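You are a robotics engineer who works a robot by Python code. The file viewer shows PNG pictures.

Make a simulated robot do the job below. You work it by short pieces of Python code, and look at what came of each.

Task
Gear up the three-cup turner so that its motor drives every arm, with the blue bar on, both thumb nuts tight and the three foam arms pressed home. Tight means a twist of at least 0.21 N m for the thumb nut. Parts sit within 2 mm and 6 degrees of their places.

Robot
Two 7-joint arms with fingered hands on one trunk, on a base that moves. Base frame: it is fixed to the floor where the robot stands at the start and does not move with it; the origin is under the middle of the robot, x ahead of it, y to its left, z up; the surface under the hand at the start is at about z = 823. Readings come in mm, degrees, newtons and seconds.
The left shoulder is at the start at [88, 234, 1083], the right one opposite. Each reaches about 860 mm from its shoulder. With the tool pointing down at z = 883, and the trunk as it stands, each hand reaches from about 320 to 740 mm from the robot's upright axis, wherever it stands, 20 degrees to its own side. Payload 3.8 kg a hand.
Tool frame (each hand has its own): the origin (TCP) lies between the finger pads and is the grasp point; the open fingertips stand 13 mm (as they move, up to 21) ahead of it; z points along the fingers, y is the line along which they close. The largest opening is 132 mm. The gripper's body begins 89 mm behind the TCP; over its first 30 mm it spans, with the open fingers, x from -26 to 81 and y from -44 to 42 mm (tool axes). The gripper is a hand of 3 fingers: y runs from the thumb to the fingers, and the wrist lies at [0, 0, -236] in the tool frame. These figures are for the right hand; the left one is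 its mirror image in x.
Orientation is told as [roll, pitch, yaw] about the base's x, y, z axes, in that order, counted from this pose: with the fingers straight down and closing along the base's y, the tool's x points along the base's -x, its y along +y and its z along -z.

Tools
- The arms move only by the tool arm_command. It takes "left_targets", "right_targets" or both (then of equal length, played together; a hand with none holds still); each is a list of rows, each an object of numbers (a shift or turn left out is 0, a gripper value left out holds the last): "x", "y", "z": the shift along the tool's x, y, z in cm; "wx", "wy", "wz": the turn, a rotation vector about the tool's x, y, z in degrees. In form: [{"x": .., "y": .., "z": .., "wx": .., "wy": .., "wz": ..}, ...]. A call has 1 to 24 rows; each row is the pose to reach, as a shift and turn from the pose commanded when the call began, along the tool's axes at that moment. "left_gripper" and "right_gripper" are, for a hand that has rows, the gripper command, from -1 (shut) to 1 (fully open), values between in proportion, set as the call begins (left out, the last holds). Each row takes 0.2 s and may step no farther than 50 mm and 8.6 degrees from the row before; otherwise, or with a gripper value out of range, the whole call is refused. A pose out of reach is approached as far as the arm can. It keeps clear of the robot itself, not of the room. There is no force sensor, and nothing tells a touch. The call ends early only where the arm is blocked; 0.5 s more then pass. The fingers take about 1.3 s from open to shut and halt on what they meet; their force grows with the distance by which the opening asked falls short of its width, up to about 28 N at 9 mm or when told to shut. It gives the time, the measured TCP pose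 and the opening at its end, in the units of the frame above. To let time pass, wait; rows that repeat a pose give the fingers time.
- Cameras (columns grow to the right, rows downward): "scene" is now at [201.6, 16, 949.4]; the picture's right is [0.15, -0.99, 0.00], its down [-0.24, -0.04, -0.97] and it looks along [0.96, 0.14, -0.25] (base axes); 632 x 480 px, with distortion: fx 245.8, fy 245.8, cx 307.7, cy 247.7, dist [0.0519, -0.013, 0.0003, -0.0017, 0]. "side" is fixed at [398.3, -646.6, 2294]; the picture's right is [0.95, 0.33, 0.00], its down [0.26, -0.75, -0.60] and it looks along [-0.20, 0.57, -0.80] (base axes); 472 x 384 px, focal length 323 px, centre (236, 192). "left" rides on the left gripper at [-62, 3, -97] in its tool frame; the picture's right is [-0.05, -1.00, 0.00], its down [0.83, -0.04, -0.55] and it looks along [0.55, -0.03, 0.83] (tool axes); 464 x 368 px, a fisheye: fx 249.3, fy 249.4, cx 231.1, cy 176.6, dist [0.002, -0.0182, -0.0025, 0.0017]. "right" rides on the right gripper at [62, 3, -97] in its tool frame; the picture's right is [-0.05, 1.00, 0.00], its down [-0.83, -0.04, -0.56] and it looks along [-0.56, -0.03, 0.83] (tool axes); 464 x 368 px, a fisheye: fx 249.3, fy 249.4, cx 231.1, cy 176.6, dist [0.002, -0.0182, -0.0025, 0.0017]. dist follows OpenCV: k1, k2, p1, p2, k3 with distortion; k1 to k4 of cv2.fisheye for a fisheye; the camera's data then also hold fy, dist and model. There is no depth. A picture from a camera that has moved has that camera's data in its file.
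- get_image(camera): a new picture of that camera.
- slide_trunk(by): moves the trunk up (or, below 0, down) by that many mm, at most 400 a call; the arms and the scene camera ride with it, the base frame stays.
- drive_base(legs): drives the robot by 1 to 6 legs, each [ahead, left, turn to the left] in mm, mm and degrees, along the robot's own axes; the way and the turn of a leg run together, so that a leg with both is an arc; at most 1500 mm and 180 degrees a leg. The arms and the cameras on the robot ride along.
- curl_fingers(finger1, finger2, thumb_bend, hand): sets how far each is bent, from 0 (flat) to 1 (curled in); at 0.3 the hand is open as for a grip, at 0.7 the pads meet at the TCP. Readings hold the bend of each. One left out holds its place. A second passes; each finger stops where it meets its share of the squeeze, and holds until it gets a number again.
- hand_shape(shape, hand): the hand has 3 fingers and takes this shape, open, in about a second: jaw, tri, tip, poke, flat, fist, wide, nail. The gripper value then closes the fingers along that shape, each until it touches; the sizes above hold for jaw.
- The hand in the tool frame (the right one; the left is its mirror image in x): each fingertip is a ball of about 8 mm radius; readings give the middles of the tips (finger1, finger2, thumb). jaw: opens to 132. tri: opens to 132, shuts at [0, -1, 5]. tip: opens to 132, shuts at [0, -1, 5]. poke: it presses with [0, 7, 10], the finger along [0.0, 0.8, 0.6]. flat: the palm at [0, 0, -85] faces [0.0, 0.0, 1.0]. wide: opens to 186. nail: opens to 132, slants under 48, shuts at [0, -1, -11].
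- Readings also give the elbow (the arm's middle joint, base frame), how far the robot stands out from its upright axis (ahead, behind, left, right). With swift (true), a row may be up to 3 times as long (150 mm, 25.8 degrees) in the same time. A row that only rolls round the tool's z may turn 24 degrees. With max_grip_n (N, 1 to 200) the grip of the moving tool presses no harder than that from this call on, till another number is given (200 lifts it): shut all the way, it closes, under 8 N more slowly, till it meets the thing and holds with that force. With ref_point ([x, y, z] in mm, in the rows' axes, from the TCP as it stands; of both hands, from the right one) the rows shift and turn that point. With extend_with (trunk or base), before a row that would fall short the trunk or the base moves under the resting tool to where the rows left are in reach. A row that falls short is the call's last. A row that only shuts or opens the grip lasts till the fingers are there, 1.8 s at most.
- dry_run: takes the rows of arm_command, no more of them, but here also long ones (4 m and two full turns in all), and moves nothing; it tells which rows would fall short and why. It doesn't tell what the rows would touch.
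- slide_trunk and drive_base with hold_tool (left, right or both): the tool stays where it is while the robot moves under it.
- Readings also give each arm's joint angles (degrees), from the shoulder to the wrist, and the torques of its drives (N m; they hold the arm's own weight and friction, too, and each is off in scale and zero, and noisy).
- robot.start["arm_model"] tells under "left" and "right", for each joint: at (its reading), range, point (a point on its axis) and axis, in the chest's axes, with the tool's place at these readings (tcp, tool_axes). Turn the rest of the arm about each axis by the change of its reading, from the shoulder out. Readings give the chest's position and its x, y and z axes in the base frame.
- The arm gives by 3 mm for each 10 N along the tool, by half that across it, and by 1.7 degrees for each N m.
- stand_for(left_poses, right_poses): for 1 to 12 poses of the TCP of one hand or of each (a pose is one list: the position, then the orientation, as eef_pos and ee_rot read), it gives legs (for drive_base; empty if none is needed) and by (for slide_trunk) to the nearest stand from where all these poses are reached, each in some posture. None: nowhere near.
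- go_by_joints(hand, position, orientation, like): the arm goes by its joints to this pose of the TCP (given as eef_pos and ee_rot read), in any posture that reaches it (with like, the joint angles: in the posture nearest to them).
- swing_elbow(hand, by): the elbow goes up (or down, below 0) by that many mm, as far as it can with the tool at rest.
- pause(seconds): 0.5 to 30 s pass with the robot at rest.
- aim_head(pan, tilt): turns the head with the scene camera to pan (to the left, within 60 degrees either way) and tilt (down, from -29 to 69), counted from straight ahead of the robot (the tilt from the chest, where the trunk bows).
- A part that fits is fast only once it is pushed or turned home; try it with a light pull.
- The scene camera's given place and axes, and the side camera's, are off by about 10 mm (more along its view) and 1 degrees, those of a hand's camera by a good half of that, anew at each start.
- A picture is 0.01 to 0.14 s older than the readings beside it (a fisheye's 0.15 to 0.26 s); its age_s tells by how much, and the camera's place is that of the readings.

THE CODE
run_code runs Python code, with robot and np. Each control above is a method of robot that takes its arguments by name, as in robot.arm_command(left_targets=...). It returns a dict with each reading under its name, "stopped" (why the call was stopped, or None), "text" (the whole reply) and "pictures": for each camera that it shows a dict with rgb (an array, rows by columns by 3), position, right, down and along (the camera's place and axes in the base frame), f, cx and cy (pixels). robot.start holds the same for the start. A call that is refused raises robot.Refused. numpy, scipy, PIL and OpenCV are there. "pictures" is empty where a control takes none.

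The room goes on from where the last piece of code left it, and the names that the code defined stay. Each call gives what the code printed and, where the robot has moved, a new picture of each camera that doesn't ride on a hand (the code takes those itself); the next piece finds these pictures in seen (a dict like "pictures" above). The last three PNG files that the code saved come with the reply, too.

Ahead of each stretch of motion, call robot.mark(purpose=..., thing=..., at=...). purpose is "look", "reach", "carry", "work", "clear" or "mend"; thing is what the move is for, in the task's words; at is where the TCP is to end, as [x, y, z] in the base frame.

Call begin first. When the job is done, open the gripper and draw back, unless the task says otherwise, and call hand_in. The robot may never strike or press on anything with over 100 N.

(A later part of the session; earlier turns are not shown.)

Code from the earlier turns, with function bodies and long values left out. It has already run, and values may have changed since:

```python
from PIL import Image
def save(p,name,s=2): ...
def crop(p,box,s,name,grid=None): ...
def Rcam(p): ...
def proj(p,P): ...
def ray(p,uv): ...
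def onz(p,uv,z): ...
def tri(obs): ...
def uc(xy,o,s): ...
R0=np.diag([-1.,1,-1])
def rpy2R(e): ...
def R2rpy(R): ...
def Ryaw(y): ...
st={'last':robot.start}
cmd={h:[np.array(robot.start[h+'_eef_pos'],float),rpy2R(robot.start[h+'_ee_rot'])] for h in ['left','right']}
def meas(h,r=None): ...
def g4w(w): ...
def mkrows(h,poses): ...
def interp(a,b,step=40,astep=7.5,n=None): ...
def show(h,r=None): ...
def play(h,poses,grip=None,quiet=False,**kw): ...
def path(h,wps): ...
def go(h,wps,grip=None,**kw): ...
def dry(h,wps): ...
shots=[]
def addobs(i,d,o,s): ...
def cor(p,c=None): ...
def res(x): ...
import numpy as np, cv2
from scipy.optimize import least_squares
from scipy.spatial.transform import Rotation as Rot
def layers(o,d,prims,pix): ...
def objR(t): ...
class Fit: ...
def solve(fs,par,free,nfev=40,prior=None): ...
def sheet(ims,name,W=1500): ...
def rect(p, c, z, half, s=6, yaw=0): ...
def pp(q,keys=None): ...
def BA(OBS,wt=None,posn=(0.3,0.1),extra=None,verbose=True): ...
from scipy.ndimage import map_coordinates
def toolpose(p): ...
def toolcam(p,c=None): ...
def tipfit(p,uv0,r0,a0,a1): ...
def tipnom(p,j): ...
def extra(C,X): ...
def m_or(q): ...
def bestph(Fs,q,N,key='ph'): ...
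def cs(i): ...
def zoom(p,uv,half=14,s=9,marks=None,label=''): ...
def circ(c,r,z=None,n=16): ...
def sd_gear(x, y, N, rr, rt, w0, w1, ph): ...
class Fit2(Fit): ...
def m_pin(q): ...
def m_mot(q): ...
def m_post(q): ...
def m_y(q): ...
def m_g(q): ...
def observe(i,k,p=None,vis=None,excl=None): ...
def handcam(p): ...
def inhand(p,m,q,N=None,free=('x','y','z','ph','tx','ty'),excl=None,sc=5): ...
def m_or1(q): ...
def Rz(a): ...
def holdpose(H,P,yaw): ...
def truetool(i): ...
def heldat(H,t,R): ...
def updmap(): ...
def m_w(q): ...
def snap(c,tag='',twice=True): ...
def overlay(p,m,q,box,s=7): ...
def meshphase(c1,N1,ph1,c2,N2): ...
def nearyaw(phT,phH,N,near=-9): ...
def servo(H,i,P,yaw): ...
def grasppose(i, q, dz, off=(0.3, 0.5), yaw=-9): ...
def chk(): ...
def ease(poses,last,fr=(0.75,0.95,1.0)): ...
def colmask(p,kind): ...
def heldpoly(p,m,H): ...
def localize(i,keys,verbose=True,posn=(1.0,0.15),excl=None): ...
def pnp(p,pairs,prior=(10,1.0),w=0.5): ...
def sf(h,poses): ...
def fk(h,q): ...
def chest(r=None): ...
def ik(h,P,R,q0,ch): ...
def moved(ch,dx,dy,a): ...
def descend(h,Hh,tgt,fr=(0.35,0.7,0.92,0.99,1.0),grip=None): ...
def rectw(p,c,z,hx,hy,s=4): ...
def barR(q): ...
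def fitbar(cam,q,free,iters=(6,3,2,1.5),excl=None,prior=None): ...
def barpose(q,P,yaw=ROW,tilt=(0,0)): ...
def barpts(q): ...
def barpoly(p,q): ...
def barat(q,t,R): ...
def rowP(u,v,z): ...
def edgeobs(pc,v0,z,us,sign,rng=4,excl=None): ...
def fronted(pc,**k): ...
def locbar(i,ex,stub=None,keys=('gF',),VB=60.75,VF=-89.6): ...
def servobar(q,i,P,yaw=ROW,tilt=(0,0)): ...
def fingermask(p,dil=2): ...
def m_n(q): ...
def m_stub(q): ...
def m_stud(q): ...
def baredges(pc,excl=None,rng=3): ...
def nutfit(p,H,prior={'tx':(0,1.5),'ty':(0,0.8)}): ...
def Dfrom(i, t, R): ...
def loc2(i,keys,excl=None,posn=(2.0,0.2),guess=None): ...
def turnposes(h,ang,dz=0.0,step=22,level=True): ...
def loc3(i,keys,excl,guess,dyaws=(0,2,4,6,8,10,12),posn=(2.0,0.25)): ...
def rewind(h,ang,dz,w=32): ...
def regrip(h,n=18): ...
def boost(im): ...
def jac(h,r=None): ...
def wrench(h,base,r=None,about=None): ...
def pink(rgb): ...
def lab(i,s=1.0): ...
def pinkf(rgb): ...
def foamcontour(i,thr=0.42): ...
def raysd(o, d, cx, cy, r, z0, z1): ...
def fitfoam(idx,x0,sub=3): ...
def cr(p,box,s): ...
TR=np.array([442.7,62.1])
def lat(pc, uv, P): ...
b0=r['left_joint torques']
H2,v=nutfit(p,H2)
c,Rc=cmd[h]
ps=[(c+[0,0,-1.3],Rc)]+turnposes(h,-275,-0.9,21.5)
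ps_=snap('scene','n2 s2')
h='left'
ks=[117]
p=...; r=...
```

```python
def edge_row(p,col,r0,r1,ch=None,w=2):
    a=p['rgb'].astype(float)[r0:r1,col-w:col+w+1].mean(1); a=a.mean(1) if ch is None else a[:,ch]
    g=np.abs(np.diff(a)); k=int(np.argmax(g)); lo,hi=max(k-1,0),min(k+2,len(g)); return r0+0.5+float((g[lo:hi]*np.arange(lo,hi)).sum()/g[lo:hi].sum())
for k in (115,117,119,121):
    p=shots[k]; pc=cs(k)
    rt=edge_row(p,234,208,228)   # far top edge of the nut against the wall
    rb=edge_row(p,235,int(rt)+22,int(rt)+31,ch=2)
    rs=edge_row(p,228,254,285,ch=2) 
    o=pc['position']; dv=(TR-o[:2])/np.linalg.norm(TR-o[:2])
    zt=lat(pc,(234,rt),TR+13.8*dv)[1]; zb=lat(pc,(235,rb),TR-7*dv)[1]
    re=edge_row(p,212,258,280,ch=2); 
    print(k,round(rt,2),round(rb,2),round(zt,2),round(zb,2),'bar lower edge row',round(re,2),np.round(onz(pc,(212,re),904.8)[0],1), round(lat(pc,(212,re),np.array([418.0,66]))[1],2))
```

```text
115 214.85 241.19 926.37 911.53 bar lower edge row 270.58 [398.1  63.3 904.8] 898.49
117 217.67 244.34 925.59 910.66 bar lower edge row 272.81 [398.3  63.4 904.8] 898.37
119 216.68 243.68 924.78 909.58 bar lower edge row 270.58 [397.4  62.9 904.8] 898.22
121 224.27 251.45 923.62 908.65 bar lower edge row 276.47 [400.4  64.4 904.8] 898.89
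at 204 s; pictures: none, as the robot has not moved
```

```python
h='left'
r=rewind(h,329,0.3); bb=r['left_joint torques']
c,Rc=cmd[h]
r=play(h,[(c,Rc)],grip=g4w(10),max_grip_n=200); print(r['left_joint torques'],r['left_fingertips'])
tot=0
while tot<325:
    tq=r['left_joint torques'][6]
    a=47 if tq>-0.11 else (24 if tq>-0.24 else 12)
    a=min(a,329-tot)
    r=play(h,turnposes(h,-a,-a/329*0.5,23.6),quiet=True); tot+=a
    print(tot,r['time_s'],r['left_joint torques'],r['left_fingertips'],np.round(np.array(r['left_eef_pos'])-cmd[h][0],1),r['left_ee_rot'][2],round(R2rpy(cmd[h][1])[2],1))
    if r['left_joint torques'][6]<-0.33 or r['stopped'] or abs(r['left_fingertips'][0][1]-r['left_fingertips'][1][1])>6: break
wrench(h,b0)
p=snap('left','n2 stroke5'); q,v=nutfit(p,H2); k=snap('scene','n2 s5')['i']; save(p,'st.png',2)
sheet([boost(zoom(shots[k],(234,234),24,12)) for k in (121,k)],'s.png')
```

```text
t=208.9 left pos [443.5  63.2 928.1] rot [-0.2, -0.2, 154.5] w 31.4 meas-cmd [ 0.78 -0.02  1.  ] stopped None
t=209.9 left pos [443.5  63.4 927.7] rot [-0.1, -0.3, 154.3] w 19.2 meas-cmd [0.78 0.18 0.6 ] stopped None
[13.02, 3.26, 5.56, -2.52, 0.17, -0.04, -0.04] [[-11.6, 16.5, 5.2], [11.4, 16.5, 5.0], [-0.2, -17.0, 2.7]]
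47 210.8 [12.69, 2.83, 5.67, -1.77, 0.49, -0.04, -0.01] [[-11.6, 16.5, 5.2], [11.4, 16.5, 5.0], [-0.2, -16.7, 3.5]] [ 2.   1.1 -0.9] 106.8 107.0
94 211.7 [12.66, 2.76, 5.55, -1.79, 0.54, 0.02, -0.02] [[-11.6, 16.5, 5.2], [12.5, 16.0, 4.7], [-0.2, -16.7, 3.5]] [ 1.8  1.4 -0.4] 59.9 60.0
141 212.4 [12.8, 3.61, 5.52, -1.21, 0.57, 0.63, 0.0] [[-11.6, 16.5, 5.2], [12.5, 16.0, 4.7], [-0.2, -16.7, 3.5]] [ 1.6 -0.5  1.1] 13.1 13.0
188 213.3 [13.15, 4.49, 5.22, -1.61, 0.21, 0.36, -0.02] [[-11.6, 16.5, 5.2], [12.5, 16.0, 4.7], [-0.2, -16.7, 3.5]] [ 1.4 -0.8 -0.4] -33.9 -34.0
235 214.1 [13.33, 5.12, 5.25, -1.66, 0.32, 0.66, -0.14] [[-11.6, 16.5, 5.2], [12.5, 16.0, 4.7], [-0.2, -16.7, 3.5]] [ 2.  -0.8 -2.6] -80.7 -81.0
259 215.1 [13.77, 5.63, 5.59, -1.6, -0.16, 0.76, -0.27] [[-11.6, 16.5, 5.2], [12.5, 16.0, 4.7], [-0.2, -16.7, 3.5]] [ 1.4 -0.4 -0.4] -104.5 -105.0
271 215.8 [13.64, 3.74, 6.34, -2.09, -0.06, -0.76, -0.24] [[-11.3, 18.3, 5.5], [12.2, 13.7, 4.4], [-0.9, -16.5, 2.7]] [ 1.6  1.3 -0.9] -116.6 -117.0
283 216.3 [13.54, 3.07, 6.63, -1.64, 0.28, -1.05, -0.35] [[-12.0, 19.1, 5.2], [12.6, 12.7, 4.2], [-0.9, -16.5, 2.7]] [ 2.6  2.6 -0.3] -128.4 -129.0
F [-1.9 -1.7  5. ] M [-0.27  0.04 -0.39]
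shot 122 left n2 stroke5
{'x': -7.53, 'y': 1.27, 'z': -31.27, 'rms': 13.04, 'tx': -0.02, 'ty': -4.05}
shot 123 scene n2 s5
at 216 s; pictures: scene, side, st.png, s.png
```

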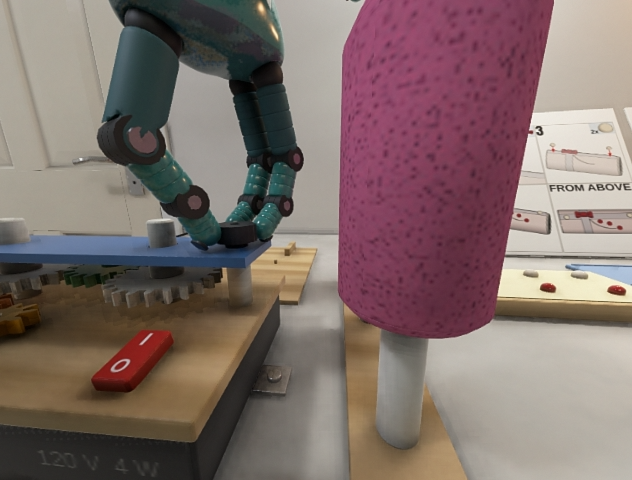

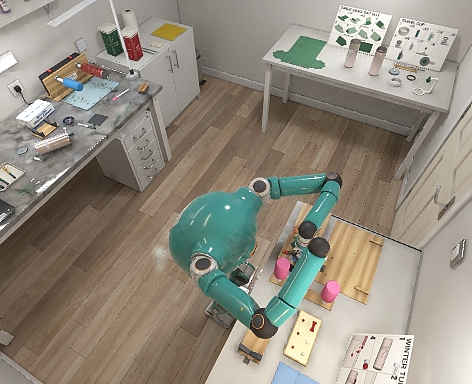

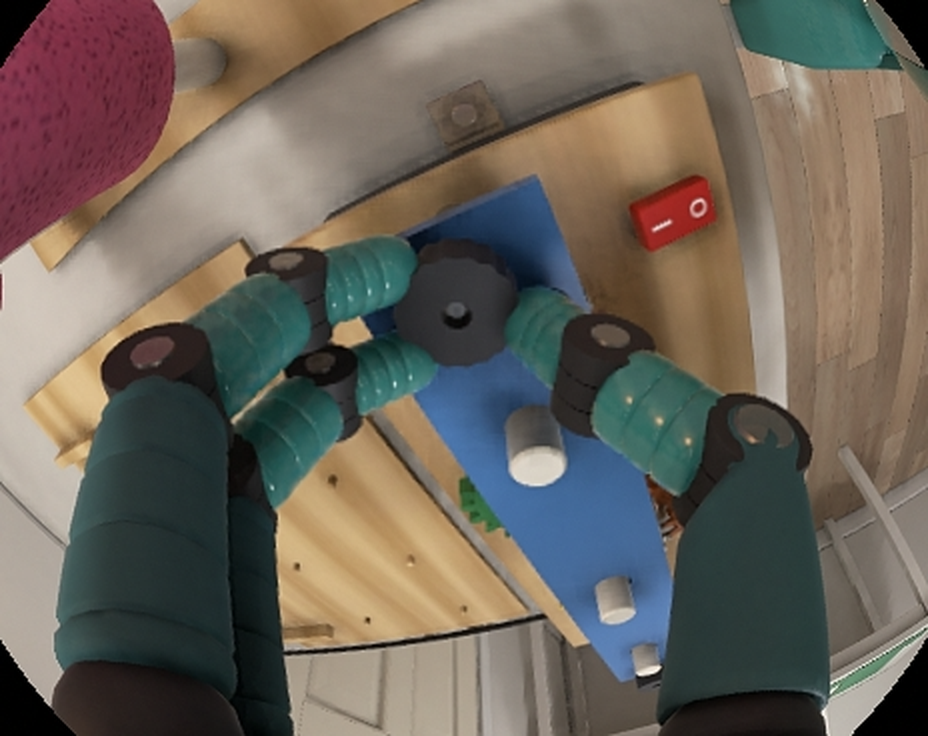

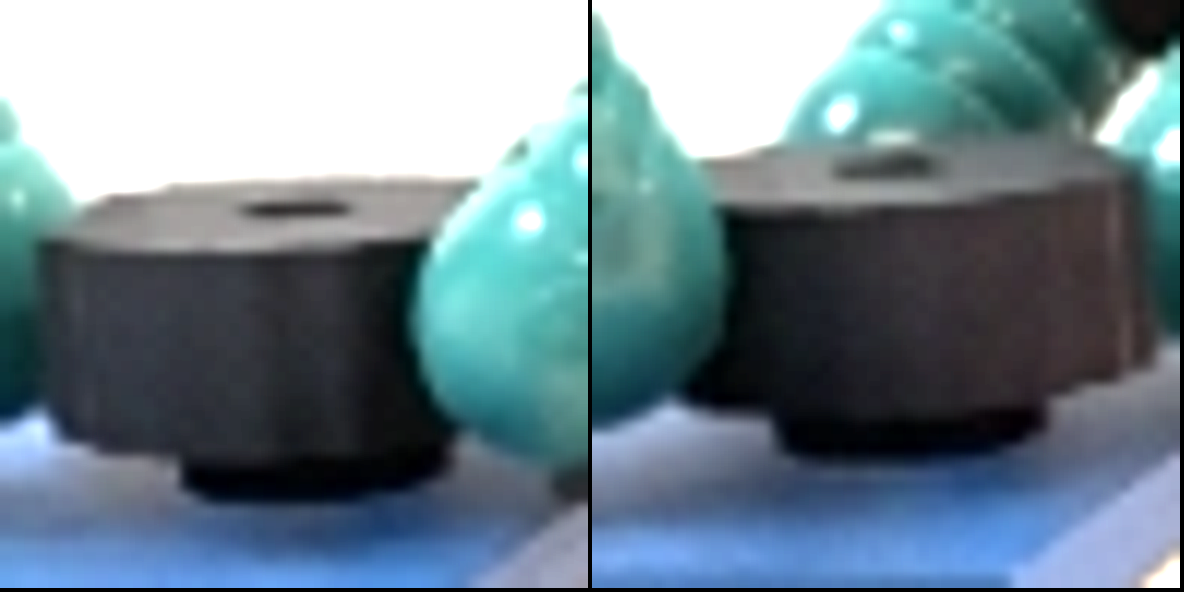

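```python
h='left'
r=play(h,turnposes(h,-8,0,23.6)); print(r['left_joint torques'],r['left_fingertips'])
R_=cmd[h][1]; off=R_@R0@np.array([4.5,2.0,0]); print(off)
wrench(h,[13.2,4.6,5.4,-1.75,0.0,0.2,0.0],about=off)
p=snap('left','n2 tight'); save(p,'st.png',2)
```

```text
t=217.0 left pos [445.3  64.9 926. ] rot [0.0, 0.1, -136.3] w 19.0 meas-cmd [ 4.37  1.26 -0.67] stopped None
[14.45, 2.44, 6.65, -0.86, 0.32, -0.98, -0.38] [[-12.0, 19.1, 5.2], [12.6, 12.7, 4.2], [-0.9, -16.5, 2.7]]
[-1.93 -4.53 -0.  ]
F [-3.4 -4.6  1.9] M [ 0.03 -0.13 -0.38] Mz about -0.38
shot 124 left n2 tight
at 217 s; pictures: scene, side, st.png
```

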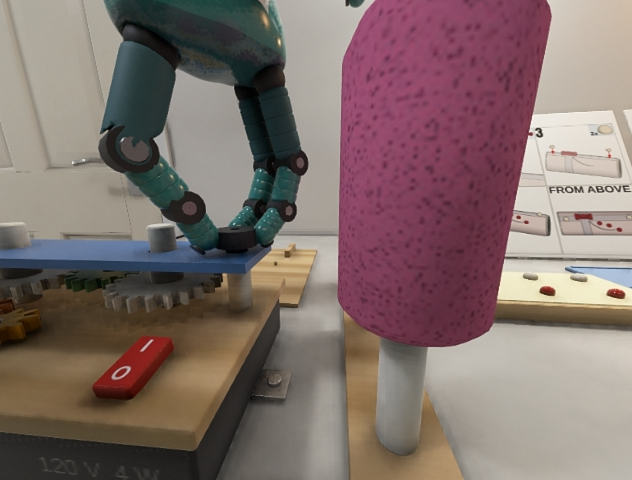

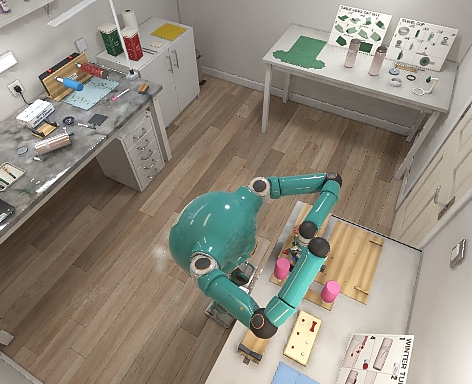

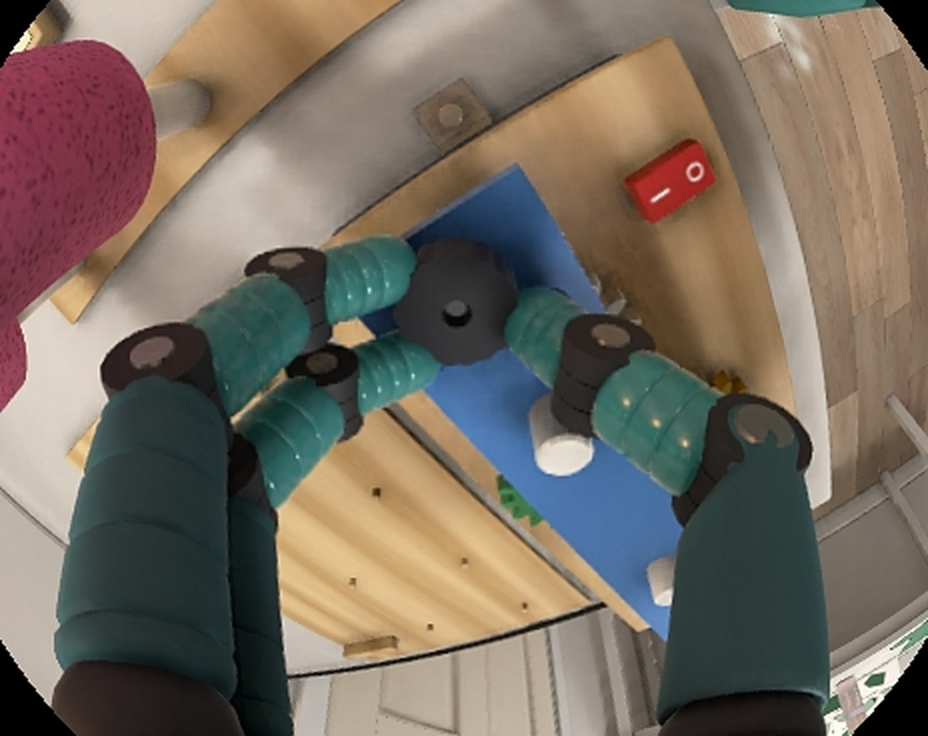

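```python
FO=np.array([[382.7,-30.1],[492.3,-46.6],[601.7,-63.3]]); SA=np.array([[484.8,331.4],[468.7,227.6],[451.0,114.0]])
def dry2(wl,wr):
    f=lambda h,wps: mkrows(h,[(np.array(w[0],float),Ryaw(w[1]) if np.isscalar(w[1]) else w[1]) for w in wps])
    wr=list(wr)+[wr[-1]]*(len(wl)-len(wr))
    r=robot.dry_run(left_targets=f('left',wl),right_targets=f('right',wr)); print(r['text']); return r
print(cmd['left'][0],R2rpy(cmd['left'][1]))
Y=-99
W=[([443,64,960],-137),([443,64,1045],-120),([*FO[0],1045],Y),([*FO[0],977],Y),([*FO[0],1100],Y),([*SA[0],1100],Y),([*SA[0],1060],Y),([*SA[0],1125],Y),([*FO[1],1045],Y),([*FO[1],977],Y),([*FO[1],1100],Y),([*SA[1],1100],Y),([*SA[1],1060],Y),([*SA[1],1125],Y),([*FO[2],1045],Y),([*FO[2],977],Y),([*FO[2],1100],Y),([*SA[2],1100],Y),([*SA[2],1060],Y),([*SA[2],1130],Y)]
dry2(W,[([470,-180,1096],-11),([445,-300,1096],-11)])
poses=[[*w[0],0,0,w[1]] for w in W]
for sub in (poses[2:14],poses[8:20]):
    r=robot.stand_for(left_poses=[[float(x) for x in p] for p in sub]); print(r['text'])
```

```text
[440.93  63.64 926.67] [   0.    0. -137.]
left hand would fall short: row 8 (row 8: joint 1, 6 at its end (1 is at the shoulder); short by 18.0 mm and 0.0 degrees; another posture of the arm reaches the last pose; with extend_with the robot looks for a place from which the rows are in reach)
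left fingertips at the last pose, as now bent (base frame): [[469.0, 99.0, 1125.0], [467.0, 124.0, 1126.0], [435.0, 117.0, 1127.0]]
right fingertips at the last pose, as now bent (base frame): [[448.0, -224.0, 1091.0], [472.0, -229.0, 1091.0], [432.0, -373.0, 1092.0]]
legs: [[0.0, -75.0, 0.0]]
by: 0.0
legs: [[75.0, -75.0, 0.0]]
by: 0.0
at 217 s; pictures: scene, side
```

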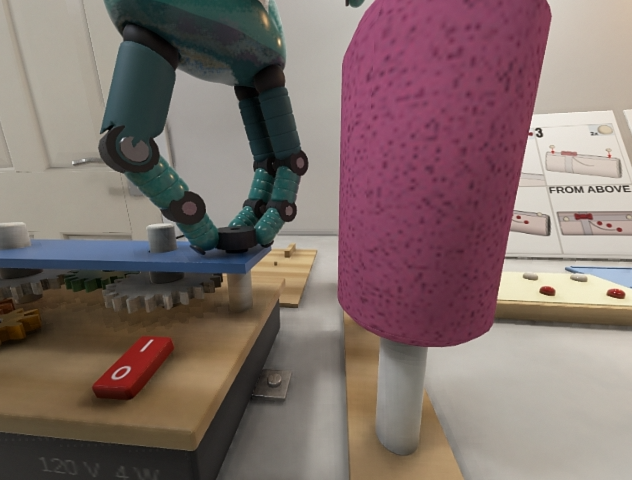

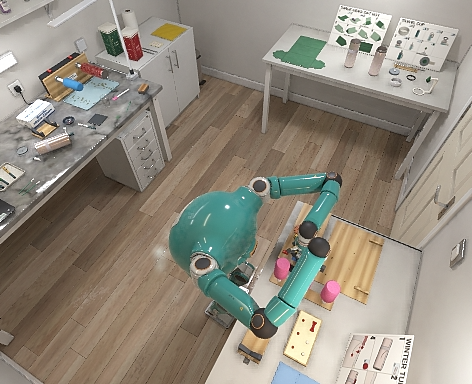

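```python
def play2(pl,pr,gl=None,gr=None,**kw):
    n=max(len(pl),len(pr)); pl=list(pl)+[pl[-1]]*(n-len(pl)); pr=list(pr)+[pr[-1]]*(n-len(pr))
    a={'left_targets':mkrows('left',pl),'right_targets':mkrows('right',pr)}
    if gl is not None: a['left_gripper']=gl
    if gr is not None: a['right_gripper']=gr
    r=robot.arm_command(**a,**kw); st['last']=r
    cmd['left']=[np.array(pl[-1][0],float),pl[-1][1]]; cmd['right']=[np.array(pr[-1][0],float),pr[-1][1]]
    if r['stopped']: print('STOPPED',r['text'])
    show('left'); show('right'); return r
h='left'; c,Rc=cmd[h]
robot.mark(purpose="clear", thing="thumb nut", at=[441,64,1035])
pl=[(c,Rc),(c,Rc),(c+[0,0,8],Rc),(c+[0,0,22],Rz(5)@Rc),(c+[0,0,33],Rz(13)@Rc),(c+[0,0,38],Rz(21)@Rc)]
cr_,Rr_=cmd['right']; tgt=np.array([445,-300,1096.])
pr=[(cr_+(tgt-cr_)*f,Rr_) for f in (0.12,0.32,0.54,0.76,0.92,1.0)]
r=play2(pl,pr,gl=g4w(38))
before={k:(np.array(r[k+'_eef_pos']),np.array(r[k+'_ee_rot'])) for k in ('left','right')}
r=robot.slide_trunk(by=70); st['last']=r; print(r['text'])
for k in before: print(k,np.array(r[k+'_eef_pos'])-before[k][0],np.array(r[k+'_ee_rot'])-before[k][1])
```

```text
t=218.6 left pos [441.9  63.4 964. ] rot [0.2, 0.3, -116.0] w 38.1 meas-cmd [ 0.97 -0.24 -0.67] stopped None
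t=218.6 right pos [ 447.4 -298.6 1096. ] rot [0.1, 0.1, -11.2] w 131.7 meas-cmd [2.4 1.4 0. ] stopped None
time_s: 220.0
left_eef_pos: [442.7, 63.5, 1032.6]
left_ee_rot: [-0.6, -0.2, -116.1]
left_width: 38.1
left_shape: jaw
left_bend: [0.58, 0.58, 0.58]
left_fingertips: [[-11.8, 26.7, 5.1], [11.8, 28.2, 5.2], [-0.5, -27.8, 3.7]]
left_joint angles: [95.1, 51.5, -48.8, 120.8, -78.1, 108.0, -103.4]
left_joint torques: [13.8, 5.58, 5.23, -0.85, 0.08, 0.0, 0.08]
left_elbow: [476.8, 345.3, 1172.8]
right_eef_pos: [448.3, -299.4, 1163.3]
right_ee_rot: [0.0, 0.4, -11.1]
right_width: 131.7
right_shape: jaw
right_bend: [0.3, 0.3, 0.3]
right_fingertips: [[11.6, 73.7, 5.3], [-12.0, 74.3, 5.6], [-0.1, -74.7, 3.8]]
right_joint angles: [109.5, 75.2, -54.7, 98.0, 111.7, -115.1, -34.8]
right_joint torques: [12.29, 4.32, 5.88, -0.57, -0.26, -0.05, 0.14]
right_elbow: [236.5, -466.2, 1264.0]
trunk travel left (down, up): [-446.0, 36.0]
robot x, y, heading: [68.8, 35.5, -11.0]
stands out: [493.0, 280.0, 449.0, 532.0]
chest position: [76.0, 35.5, 1150.8]
chest axes: [[0.9441, -0.1831, -0.2742], [0.1904, 0.9817, -0.0001], [0.2692, -0.0521, 0.9617]]
head pan, tilt: [8.5, 14.3]
left [ 0.8  0.1 68.6] [-0.8 -0.5 -0.1]
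right [ 0.9 -0.8 67.3] [-0.1  0.3  0.1]
at 220 s; pictures: scene, side
```

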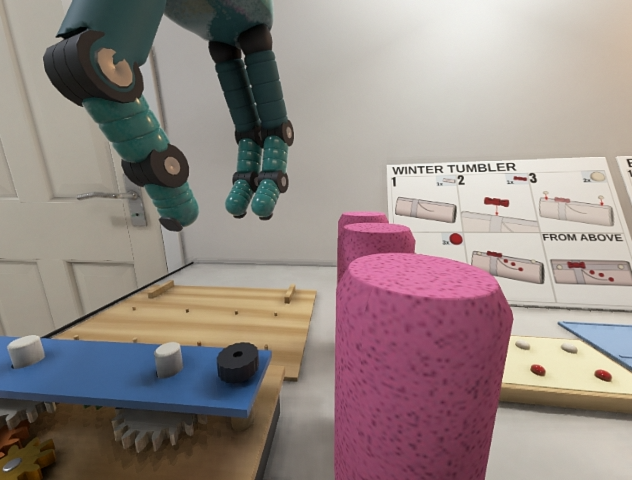

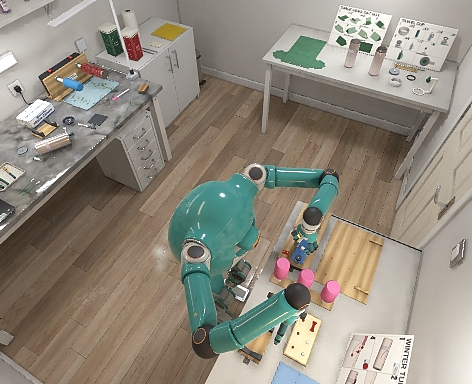

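```python
cmd['left'][0]=cmd['left'][0]+[0.3,0,69.0]; cmd['right'][0]=cmd['right'][0]+[0,0,68.5]
psn=snap('scene','trunk up'); print(psn['position'],psn['along']); save(psn,'s.png',2)
p=snap('left','trunk up'); save(p,'st.png',2)
Y=-45
W=[([430,40,1045],-100),([*FO[0],1045],Y),([*FO[0],977],Y),([*FO[0],1100],Y),([*SA[0],1100],Y),([*SA[0],1060],Y),([*SA[0],1125],Y),([*FO[1],1045],Y),([*FO[1],977],Y),([*FO[1],1100],Y),([*SA[1],1100],Y),([*SA[1],1060],Y),([*SA[1],1125],Y),([*FO[2],1045],Y),([*FO[2],977],Y),([*FO[2],1100],Y),([*SA[2],1100],Y),([*SA[2],1060],Y),([*SA[2],1130],Y)]
d=dry('left',W)
ch=chest(); q=st['last']['left_joint angles']
for w in W:
    q,e,el=ik('left',np.array(w[0],float),Ryaw(w[1]),np.array(q),ch); print(np.round(w[0]),np.round(q),round(e,1),np.round(el))
```

```text
shot 125 scene trunk up
[ 277.3   13.  1040.6] [ 0.97 -0.04 -0.25]
shot 126 left trunk up
every row is in reach
left fingertips at the last pose, as now bent (base frame): [[479.0, 125.0, 1126.0], [463.0, 142.0, 1126.0], [432.0, 94.0, 1127.0]]
[ 430   40 1045] [100.  48. -51. 120. -77. 107. -84.] 0.0 [ 482.  319. 1187.]
[ 383.  -30. 1045.] [109.  37. -59. 116. -76. 101. -19.] 0.0 [ 484.  244. 1217.]
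[383. -30. 977.] [103.  36. -65. 119. -84.  97. -18.] 0.0 [ 488.  247. 1176.]
[ 383.  -30. 1100.] [114.  38. -55. 111. -69. 105. -20.] 0.0 [ 477.  240. 1249.]
[ 485.  331. 1100.] [101. 105. -61. 118. -64. 102. -83.] 0.0 [ 285.  541. 1264.]
[ 485.  331. 1060.] [ 97. 107. -64. 122. -67.  95. -84.] 0.0 [ 279.  545. 1260.]
[ 485.  331. 1125.] [104. 104. -59. 115. -63. 106. -83.] 0.0 [ 290.  538. 1267.]
[ 492.  -47. 1045.] [116.  40. -72.  95. -75.  94. -42.] 0.0 [ 477.  251. 1251.]
[492. -47. 977.] [110.  39. -76.  99. -81.  89. -41.] 0.0 [ 484.  252. 1216.]
[ 492.  -47. 1100.] [121.  40. -69.  91. -71.  99. -44.] 0.0 [ 468.  246. 1278.]
[ 469.  228. 1100.] [112.  90. -66. 123. -62. 100. -63.] 0.0 [ 355.  497. 1273.]
[ 469.  228. 1060.] [107.  91. -68. 126. -66.  94. -63.] 0.0 [ 354.  502. 1262.]
[ 469.  228. 1125.] [114.  90. -65. 120. -60. 103. -63.] 0.0 [ 356.  492. 1280.]
[ 602.  -63. 1045.] [118.  32. -78.  65. -76.  95. -65.] 0.0 [ 473.  205. 1249.]
[602. -63. 977.] [112.  32. -80.  69. -79.  89. -63.] 0.0 [ 481.  210. 1216.]
[ 602.  -63. 1100.] [123.  31. -76.  60. -74. 100. -68.] 0.0 [ 463.  195. 1275.]
[ 451.  114. 1100.] [120.  71. -71. 120. -62.  95. -46.] 0.0 [ 420.  409. 1295.]
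[ 451.  114. 1060.] [116.  71. -73. 124. -66.  91. -45.] 0.0 [ 426.  411. 1279.]
[ 451.  114. 1130.] [123.  71. -70. 117. -59.  99. -47.] 0.0 [ 417.  405. 1306.]
at 220 s; pictures: scene, side, s.png, st.png
```

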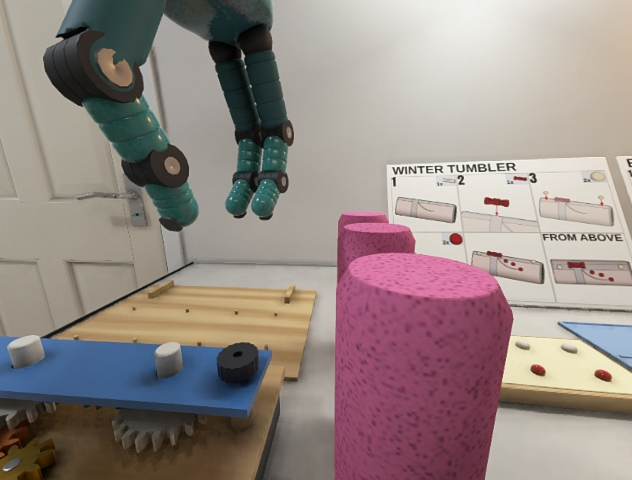

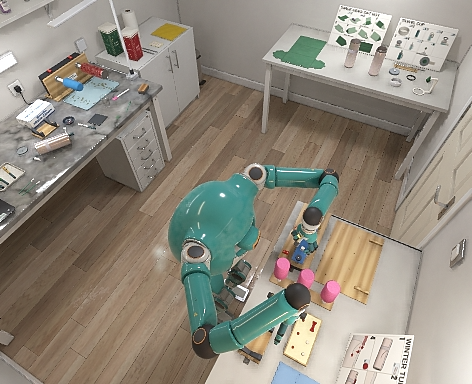

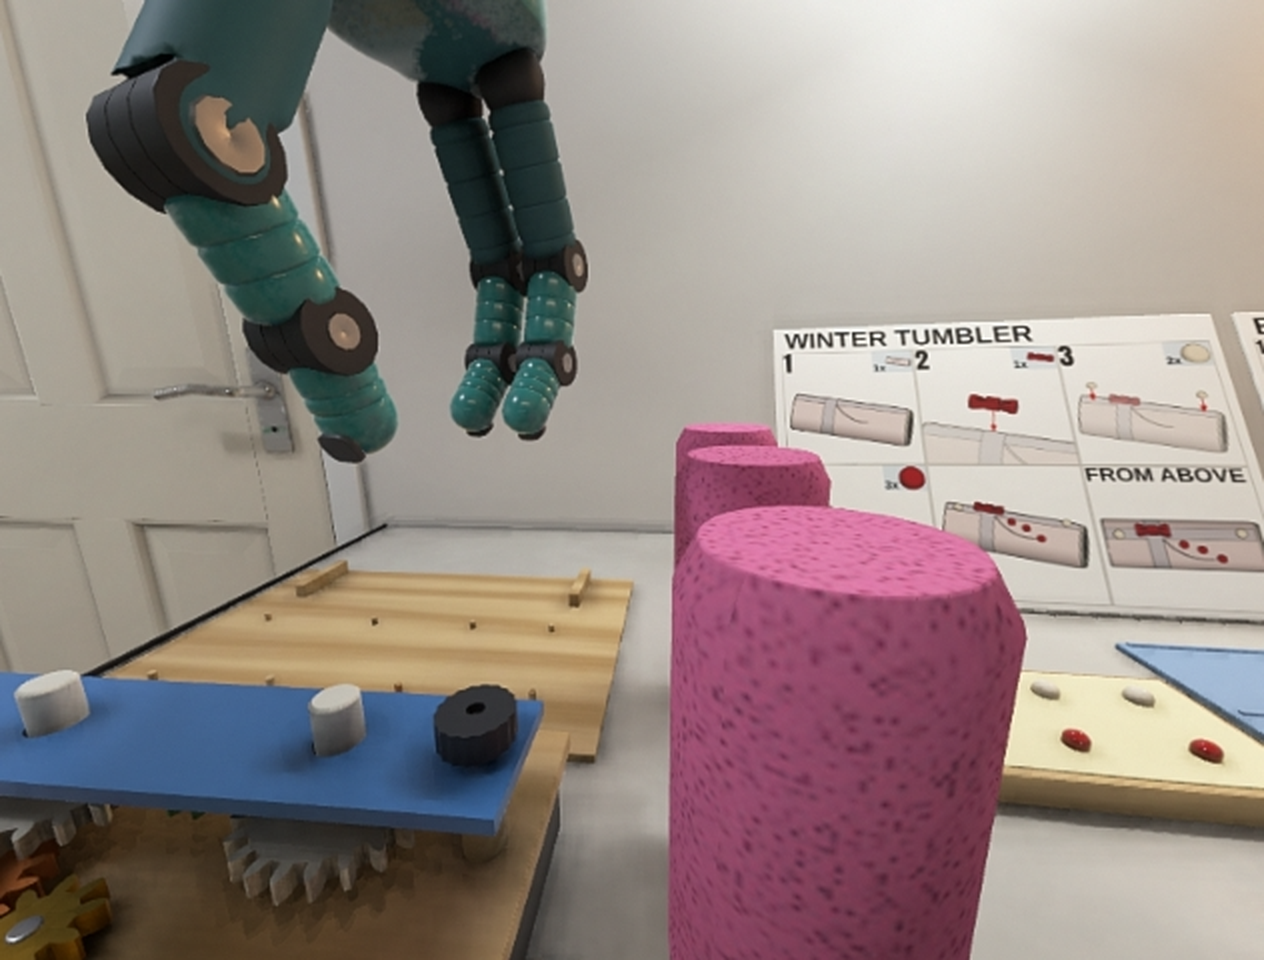

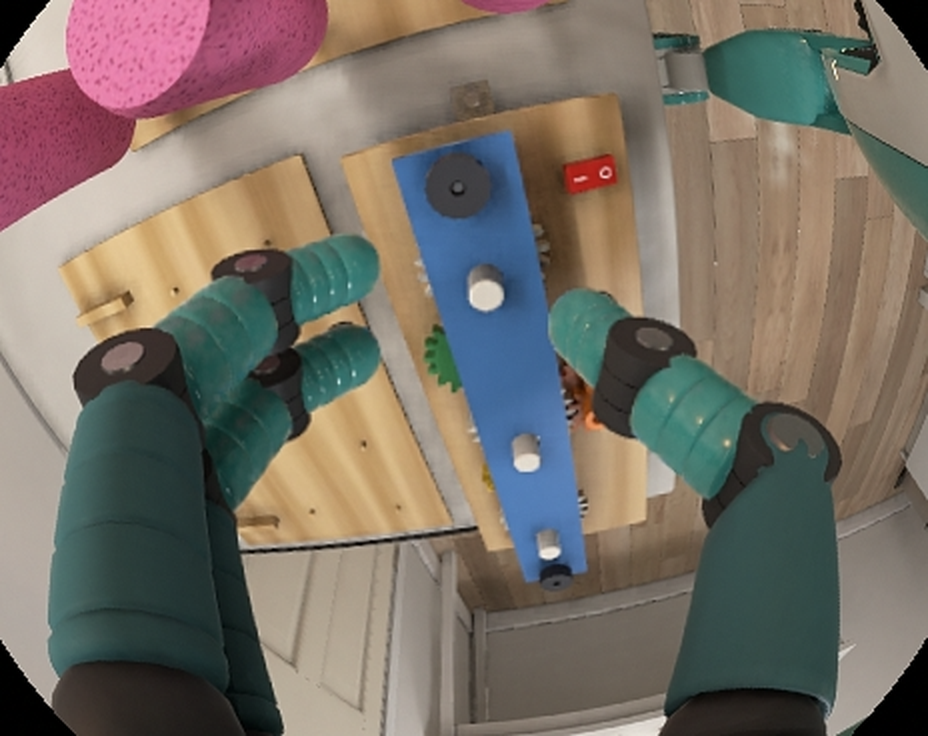

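```python
from scipy.spatial import ConvexHull
# foam frame: origin at the foot of the tube; profile from the foot
FP=dict(r=31.0,zb=73.5,zt=183.0,rt=26.0,lt=12.0,cb=1.0)
def fprof(g): return [(g['zb'],g['r']-g['cb']),(g['zb']+g['cb'],g['r']),(g['zt']-g['lt'],g['r']),(g['zt'],g['rt'])]
def fR(q): return Rot.from_rotvec(np.radians([q.get('tx',0),q.get('ty',0),0])).as_matrix()
def fpts(q,prof,n=72):
    a=np.linspace(0,2*np.pi,n,endpoint=False); P=np.vstack([np.c_[r*np.cos(a),r*np.sin(a),np.full(n,z)] for z,r in prof])
    return P@fR(q).T+[q['x'],q['y'],q['z']]
def gno(pc,P):
    o=pc['position']; c=P.mean(0)-o; c/=np.linalg.norm(c); 
    D=P-o; Dn=D/np.linalg.norm(D,axis=1)[:,None]; c=Dn.mean(0); c/=np.linalg.norm(c)
    e1=np.cross(c,[0.3,0.5,0.81]); e1/=np.linalg.norm(e1); e2=np.cross(c,e1); return np.array([e1,e2,c])
def hull2(pc,P,B):
    D=(P-pc['position'])@B.T; g=D[:,:2]/D[:,2:]; hh=ConvexHull(g); return g[hh.vertices],hh.equations
def outline(pc,P,step=2.0):
    B=gno(pc,P); V,_=hull2(pc,P,B); V2=np.vstack([V,V[:1]]); s=np.r_[0,np.cumsum(np.linalg.norm(np.diff(V2,axis=0),axis=1))]
    t=np.arange(0,s[-1],step/250); g=np.c_[np.interp(t,s,V2[:,0]),np.interp(t,s,V2[:,1])]
    X=pc['position']+np.c_[g,np.ones(len(g))]@B*100; ok=(X-pc['position'])@pc['along']>25
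    uv=proj(pc,X); tg=np.roll(uv,-1,0)-np.roll(uv,1,0); n=np.c_[tg[:,1],-tg[:,0]]; n/=np.linalg.norm(n,axis=1)[:,None]+1e-9
    gi=g*0.98+V.mean(0)*0.02; uvi=proj(pc,pc['position']+np.c_[gi,np.ones(len(g))]@B*100); n*=np.sign(((uv-uvi)*n).sum(1))[:,None]
    return uv[ok],n[ok]
def fedges(pc,P,rng=4.0,fing=True):
    rgb=pc['rgb'].astype(float); s=rgb[...,0]+rgb[...,2]-2*rgb[...,1]; Hh_,W_=s.shape
    uv,n=outline(pc,P); k=(uv[:,0]>6)&(uv[:,0]<W_-7)&(uv[:,1]>6)&(uv[:,1]<Hh_-7); uv,n=uv[k],n[k]
    ts=np.arange(-rng-4,rng+4.01,0.25); out=[]
    for u,nn in zip(uv,n):
        tg=np.array([-nn[1],nn[0]]); sm=lambda im: np.mean([map_coordinates(im,[u[1]+nn[1]*ts+tg[1]*w,u[0]+nn[0]*ts+tg[0]*w],order=1,mode='nearest') for w in(-1,0,1)],0)
        pr=sm(s); g=-(pr[8:]-pr[:-8]); j=int(np.argmax(g[12:-12]))+12+4
        if j<16 or j>len(ts)-17: continue
        hi,lo=pr[j-16:j-8].mean(),pr[j+9:j+17].mean()
        if hi<45 or hi-lo<0.6*hi: continue
        co=np.array([sm(rgb[...,c])[j+9:j+17].mean() for c in range(3)])
        if fing and (co[1]>co[0]+5 and co[1]>co[2]-18 or co.max()<58): continue
        f=np.clip((pr[j-8:j+9]-lo)/(hi-lo),-0.2,1.2); t=ts[j-8]+(f.sum()-0.5*(f[0]+f[-1]))*0.25
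        out.append(u+nn*t)
    return np.array(out).reshape(-1,2)
def fres(pc,P,uv):
    if len(uv)==0: return np.zeros(0)
    B=gno(pc,P); V,eq=hull2(pc,P,B); d=ray(pc,uv)@B.T; g=d[:,:2]/d[:,2:]
    return (g@eq[:,:2].T+eq[:,2]).max(1)*249/(1+(g**2).sum(1))**0.75
def fvis(pc,P,uv,s=2):
    im=cv2.resize(pc['rgb'],None,fx=s,fy=s,interpolation=cv2.INTER_CUBIC)
    for u in outline(pc,P,1.5)[0]: cv2.circle(im,(int((u[0]+.5)*s),int((u[1]+.5)*s)),0,(255,255,0),-1)
    for u in uv: cv2.circle(im,(int((u[0]+.5)*s),int((u[1]+.5)*s)),1,(0,0,255),-1)
    return im
vis=loc3(126,['sE','sC','sA'],None,cmd['left'][0]+[1,1,0],dyaws=(-1,0,1))
QF=[dict(x=FO[k][0],y=FO[k][1],z=824.) for k in range(3)]
idx=[0,1,7,12,42,57,61,64,70,71,79,108,110,126]
keys=['r','zb','zt','rt','lt']
x=np.r_[FO.ravel(),[FP[k] for k in keys]]
def unpack(x): return [dict(x=x[2*k],y=x[2*k+1],z=824.) for k in range(3)],{**FP,**dict(zip(keys,x[6:]))}
for it in range(3):
    Q,g=unpack(x); E_=[(cs(i),k,fedges(cs(i),fpts(Q[k],fprof(g)),3.0 if it else 4.0),i) for i in idx for k in range(3)]
    E_=[e for e in E_ if len(e[2])>4]
    def f(x):
        Q,g=unpack(x); PP=[fpts(q,fprof(g)) for q in Q]; return np.concatenate([fres(pc,PP[k],uv) for pc,k,uv,i in E_])
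    s=least_squares(f,x,loss='soft_l1',f_scale=0.5,diff_step=1e-4); x=s.x; print(np.round(x,2),len(s.fun),np.round(np.median(np.abs(s.fun)),2))
QF,FP=unpack(x)
print([(i,k,len(uv),round(float(np.median(fres(pc,fpts(QF[k],fprof(FP)),uv))),2)) for pc,k,uv,i in E_])
sheet([fvis(pc,fpts(QF[k],fprof(FP)),uv) for pc,k,uv,i in E_ if (i,k) in ((108,1),(1,1),(126,1),(64,0))],'v.png',W=1900)
```

```text
edges 203 20 0.09 [ 0.49  0.03  0.53  0.13 -0.09 -0.04] true [ 442.66   64.31 1036.65] [  -0.38   -0.03 -116.  ] true-cmd [1.42 0.67 2.98]
[383.49 -29.22 493.62 -45.86 602.78 -62.5   31.3   73.96 181.95  25.46  10.83] 2392 0.54
[383.5  -29.22 493.61 -45.87 602.74 -62.51  31.29  73.96 181.97  25.46  10.85] 2405 0.54
[383.5  -29.21 493.62 -45.87 602.75 -62.51  31.29  73.96 181.97  25.45  10.84] 2404 0.54
[(0, 0, 69, 0.02), (0, 1, 32, 0.25), (1, 0, 116, 0.1), (1, 1, 106, 0.18), (1, 2, 91, -0.08), (7, 0, 44, 0.05), (7, 1, 61, 0.28), (12, 0, 67, -0.02), (12, 1, 55, 0.42), (42, 0, 31, -0.06), (42, 1, 68, 0.43), (57, 0, 24, 0.25), (57, 1, 39, 0.14), (57, 2, 75, 0.26), (61, 0, 67, -0.74), (61, 1, 53, 0.6), (64, 0, 97, -0.49), (64, 1, 82, -0.94), (70, 0, 54, -0.98), (70, 1, 35, 1.62), (70, 2, 68, 0.83), (71, 0, 65, 0.19), (71, 1, 70, -0.12), (71, 2, 20, 0.18), (79, 0, 94, -0.16), (79, 1, 97, -0.11), (79, 2, 45, -0.3), (108, 0, 52, 1.58), (108, 1, 199, -0.01), (108, 2, 41, -1.06), (110, 0, 57, 1.87), (110, 1, 161, -1.08), (110, 2, 36, -1.77), (126, 0, 5, -0.02), (126, 1, 73, -0.18), (126, 2, 55, -0.22)]
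at 220 s; pictures: v.png
```

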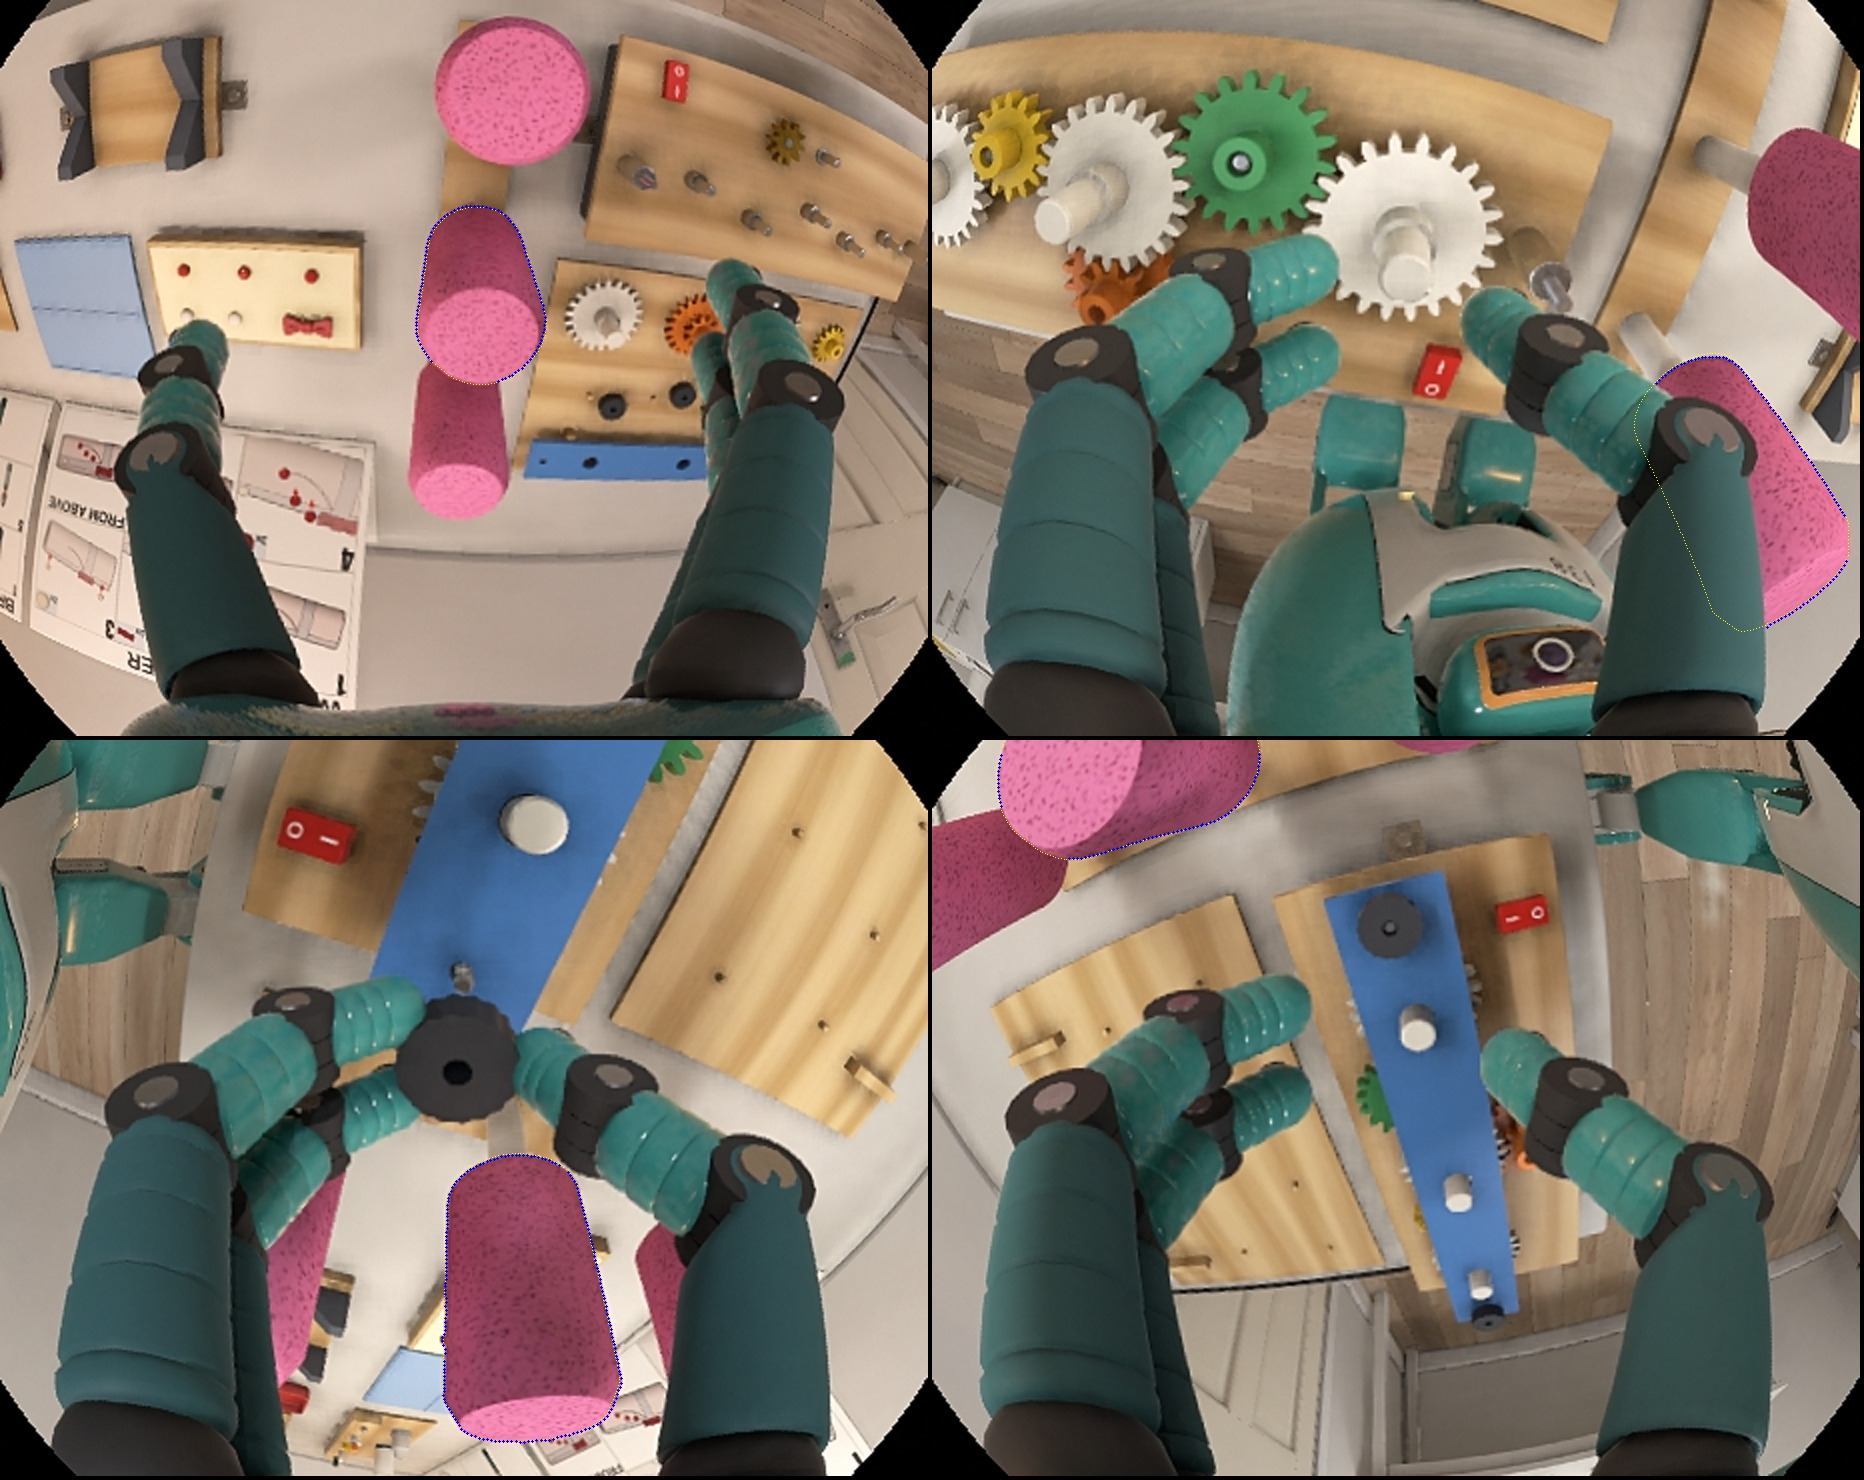

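```python
FO=np.array([[q['x'],q['y']] for q in QF])
def foamfit(p,q,free=('x','y','z'),its=(5,3,2.5),prior=None,g=None,pc=None):
    pc=pc or handcam(p); q={'tx':0.,'ty':0.,**q}; g=g or FP; prior=prior or {}
    for rng in its:
        uv=fedges(pc,fpts(q,fprof(g)),rng)
        def f(x):
            qq={**q,**dict(zip(free,x))}; return np.r_[fres(pc,fpts(qq,fprof(g)),uv),[(qq[k]-m)/sg for k,(m,sg) in prior.items()]]
        x0=np.array([q[k] for k in free],float)
        s=least_squares(f,x0,loss='soft_l1',f_scale=0.5,jac=lambda x:np.array([(f(x+0.02*e)-f(x-0.02*e))/0.04 for e in np.eye(len(x))]).T); q={**q,**dict(zip(free,map(float,s.x)))}
    sd=np.sqrt(np.diag(np.linalg.inv(s.jac.T@s.jac)))
    print({k:round(q[k],2) for k in free},'n',len(uv),'med',round(float(np.median(np.abs(s.fun))),2),'sd/px',np.round(sd,2)); return q,fvis(pc,fpts(q,fprof(g)),uv)
h='left'; Y=-45
robot.mark(purpose="reach", thing="foam arm", at=[382,-30,976])
c,Rc=cmd[h]; tg=np.array([FO[0][0]-1.0,FO[0][1]-1.0,1040])
ps=[(c+(tg+[0,0,4]-c)*[f,f,min(1,3*f)],Ryaw(-116+71*k/9)) for k,f in zip(range(1,10),(0.06,0.18,0.32,0.47,0.62,0.76,0.88,0.96,1.0))]
ps=ease(ps,(tg,Ryaw(Y)),(0.8,1.0))
r=play(h,ps,grip=g4w(82)); print(r['left_joint angles'],r['left_elbow'],r['left_joint torques'])
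p=snap('left','above f1')
Hf,v=foamfit(p,dict(x=0,y=0,z=824-1042.))
Image.fromarray(v).save('v.png')
```

```text
t=222.4 left pos [ 384.5  -30.5 1041.1] rot [0.1, 0.2, -44.9] w 81.7 meas-cmd [ 2.   -0.29  1.1 ] stopped None
[117.7, 40.9, -68.5, 116.3, -71.1, 92.0, -21.6] [475.6, 255.5, 1258.0] [13.49, 4.86, 5.36, -1.73, -0.1, -0.1, -0.02]
shot 127 left above f1
{'x': -0.29, 'y': 1.15, 'z': -218.46} n 153 med 0.15 sd/px [0.14 0.08 0.3 ]
at 222 s; pictures: scene, side, v.png
```

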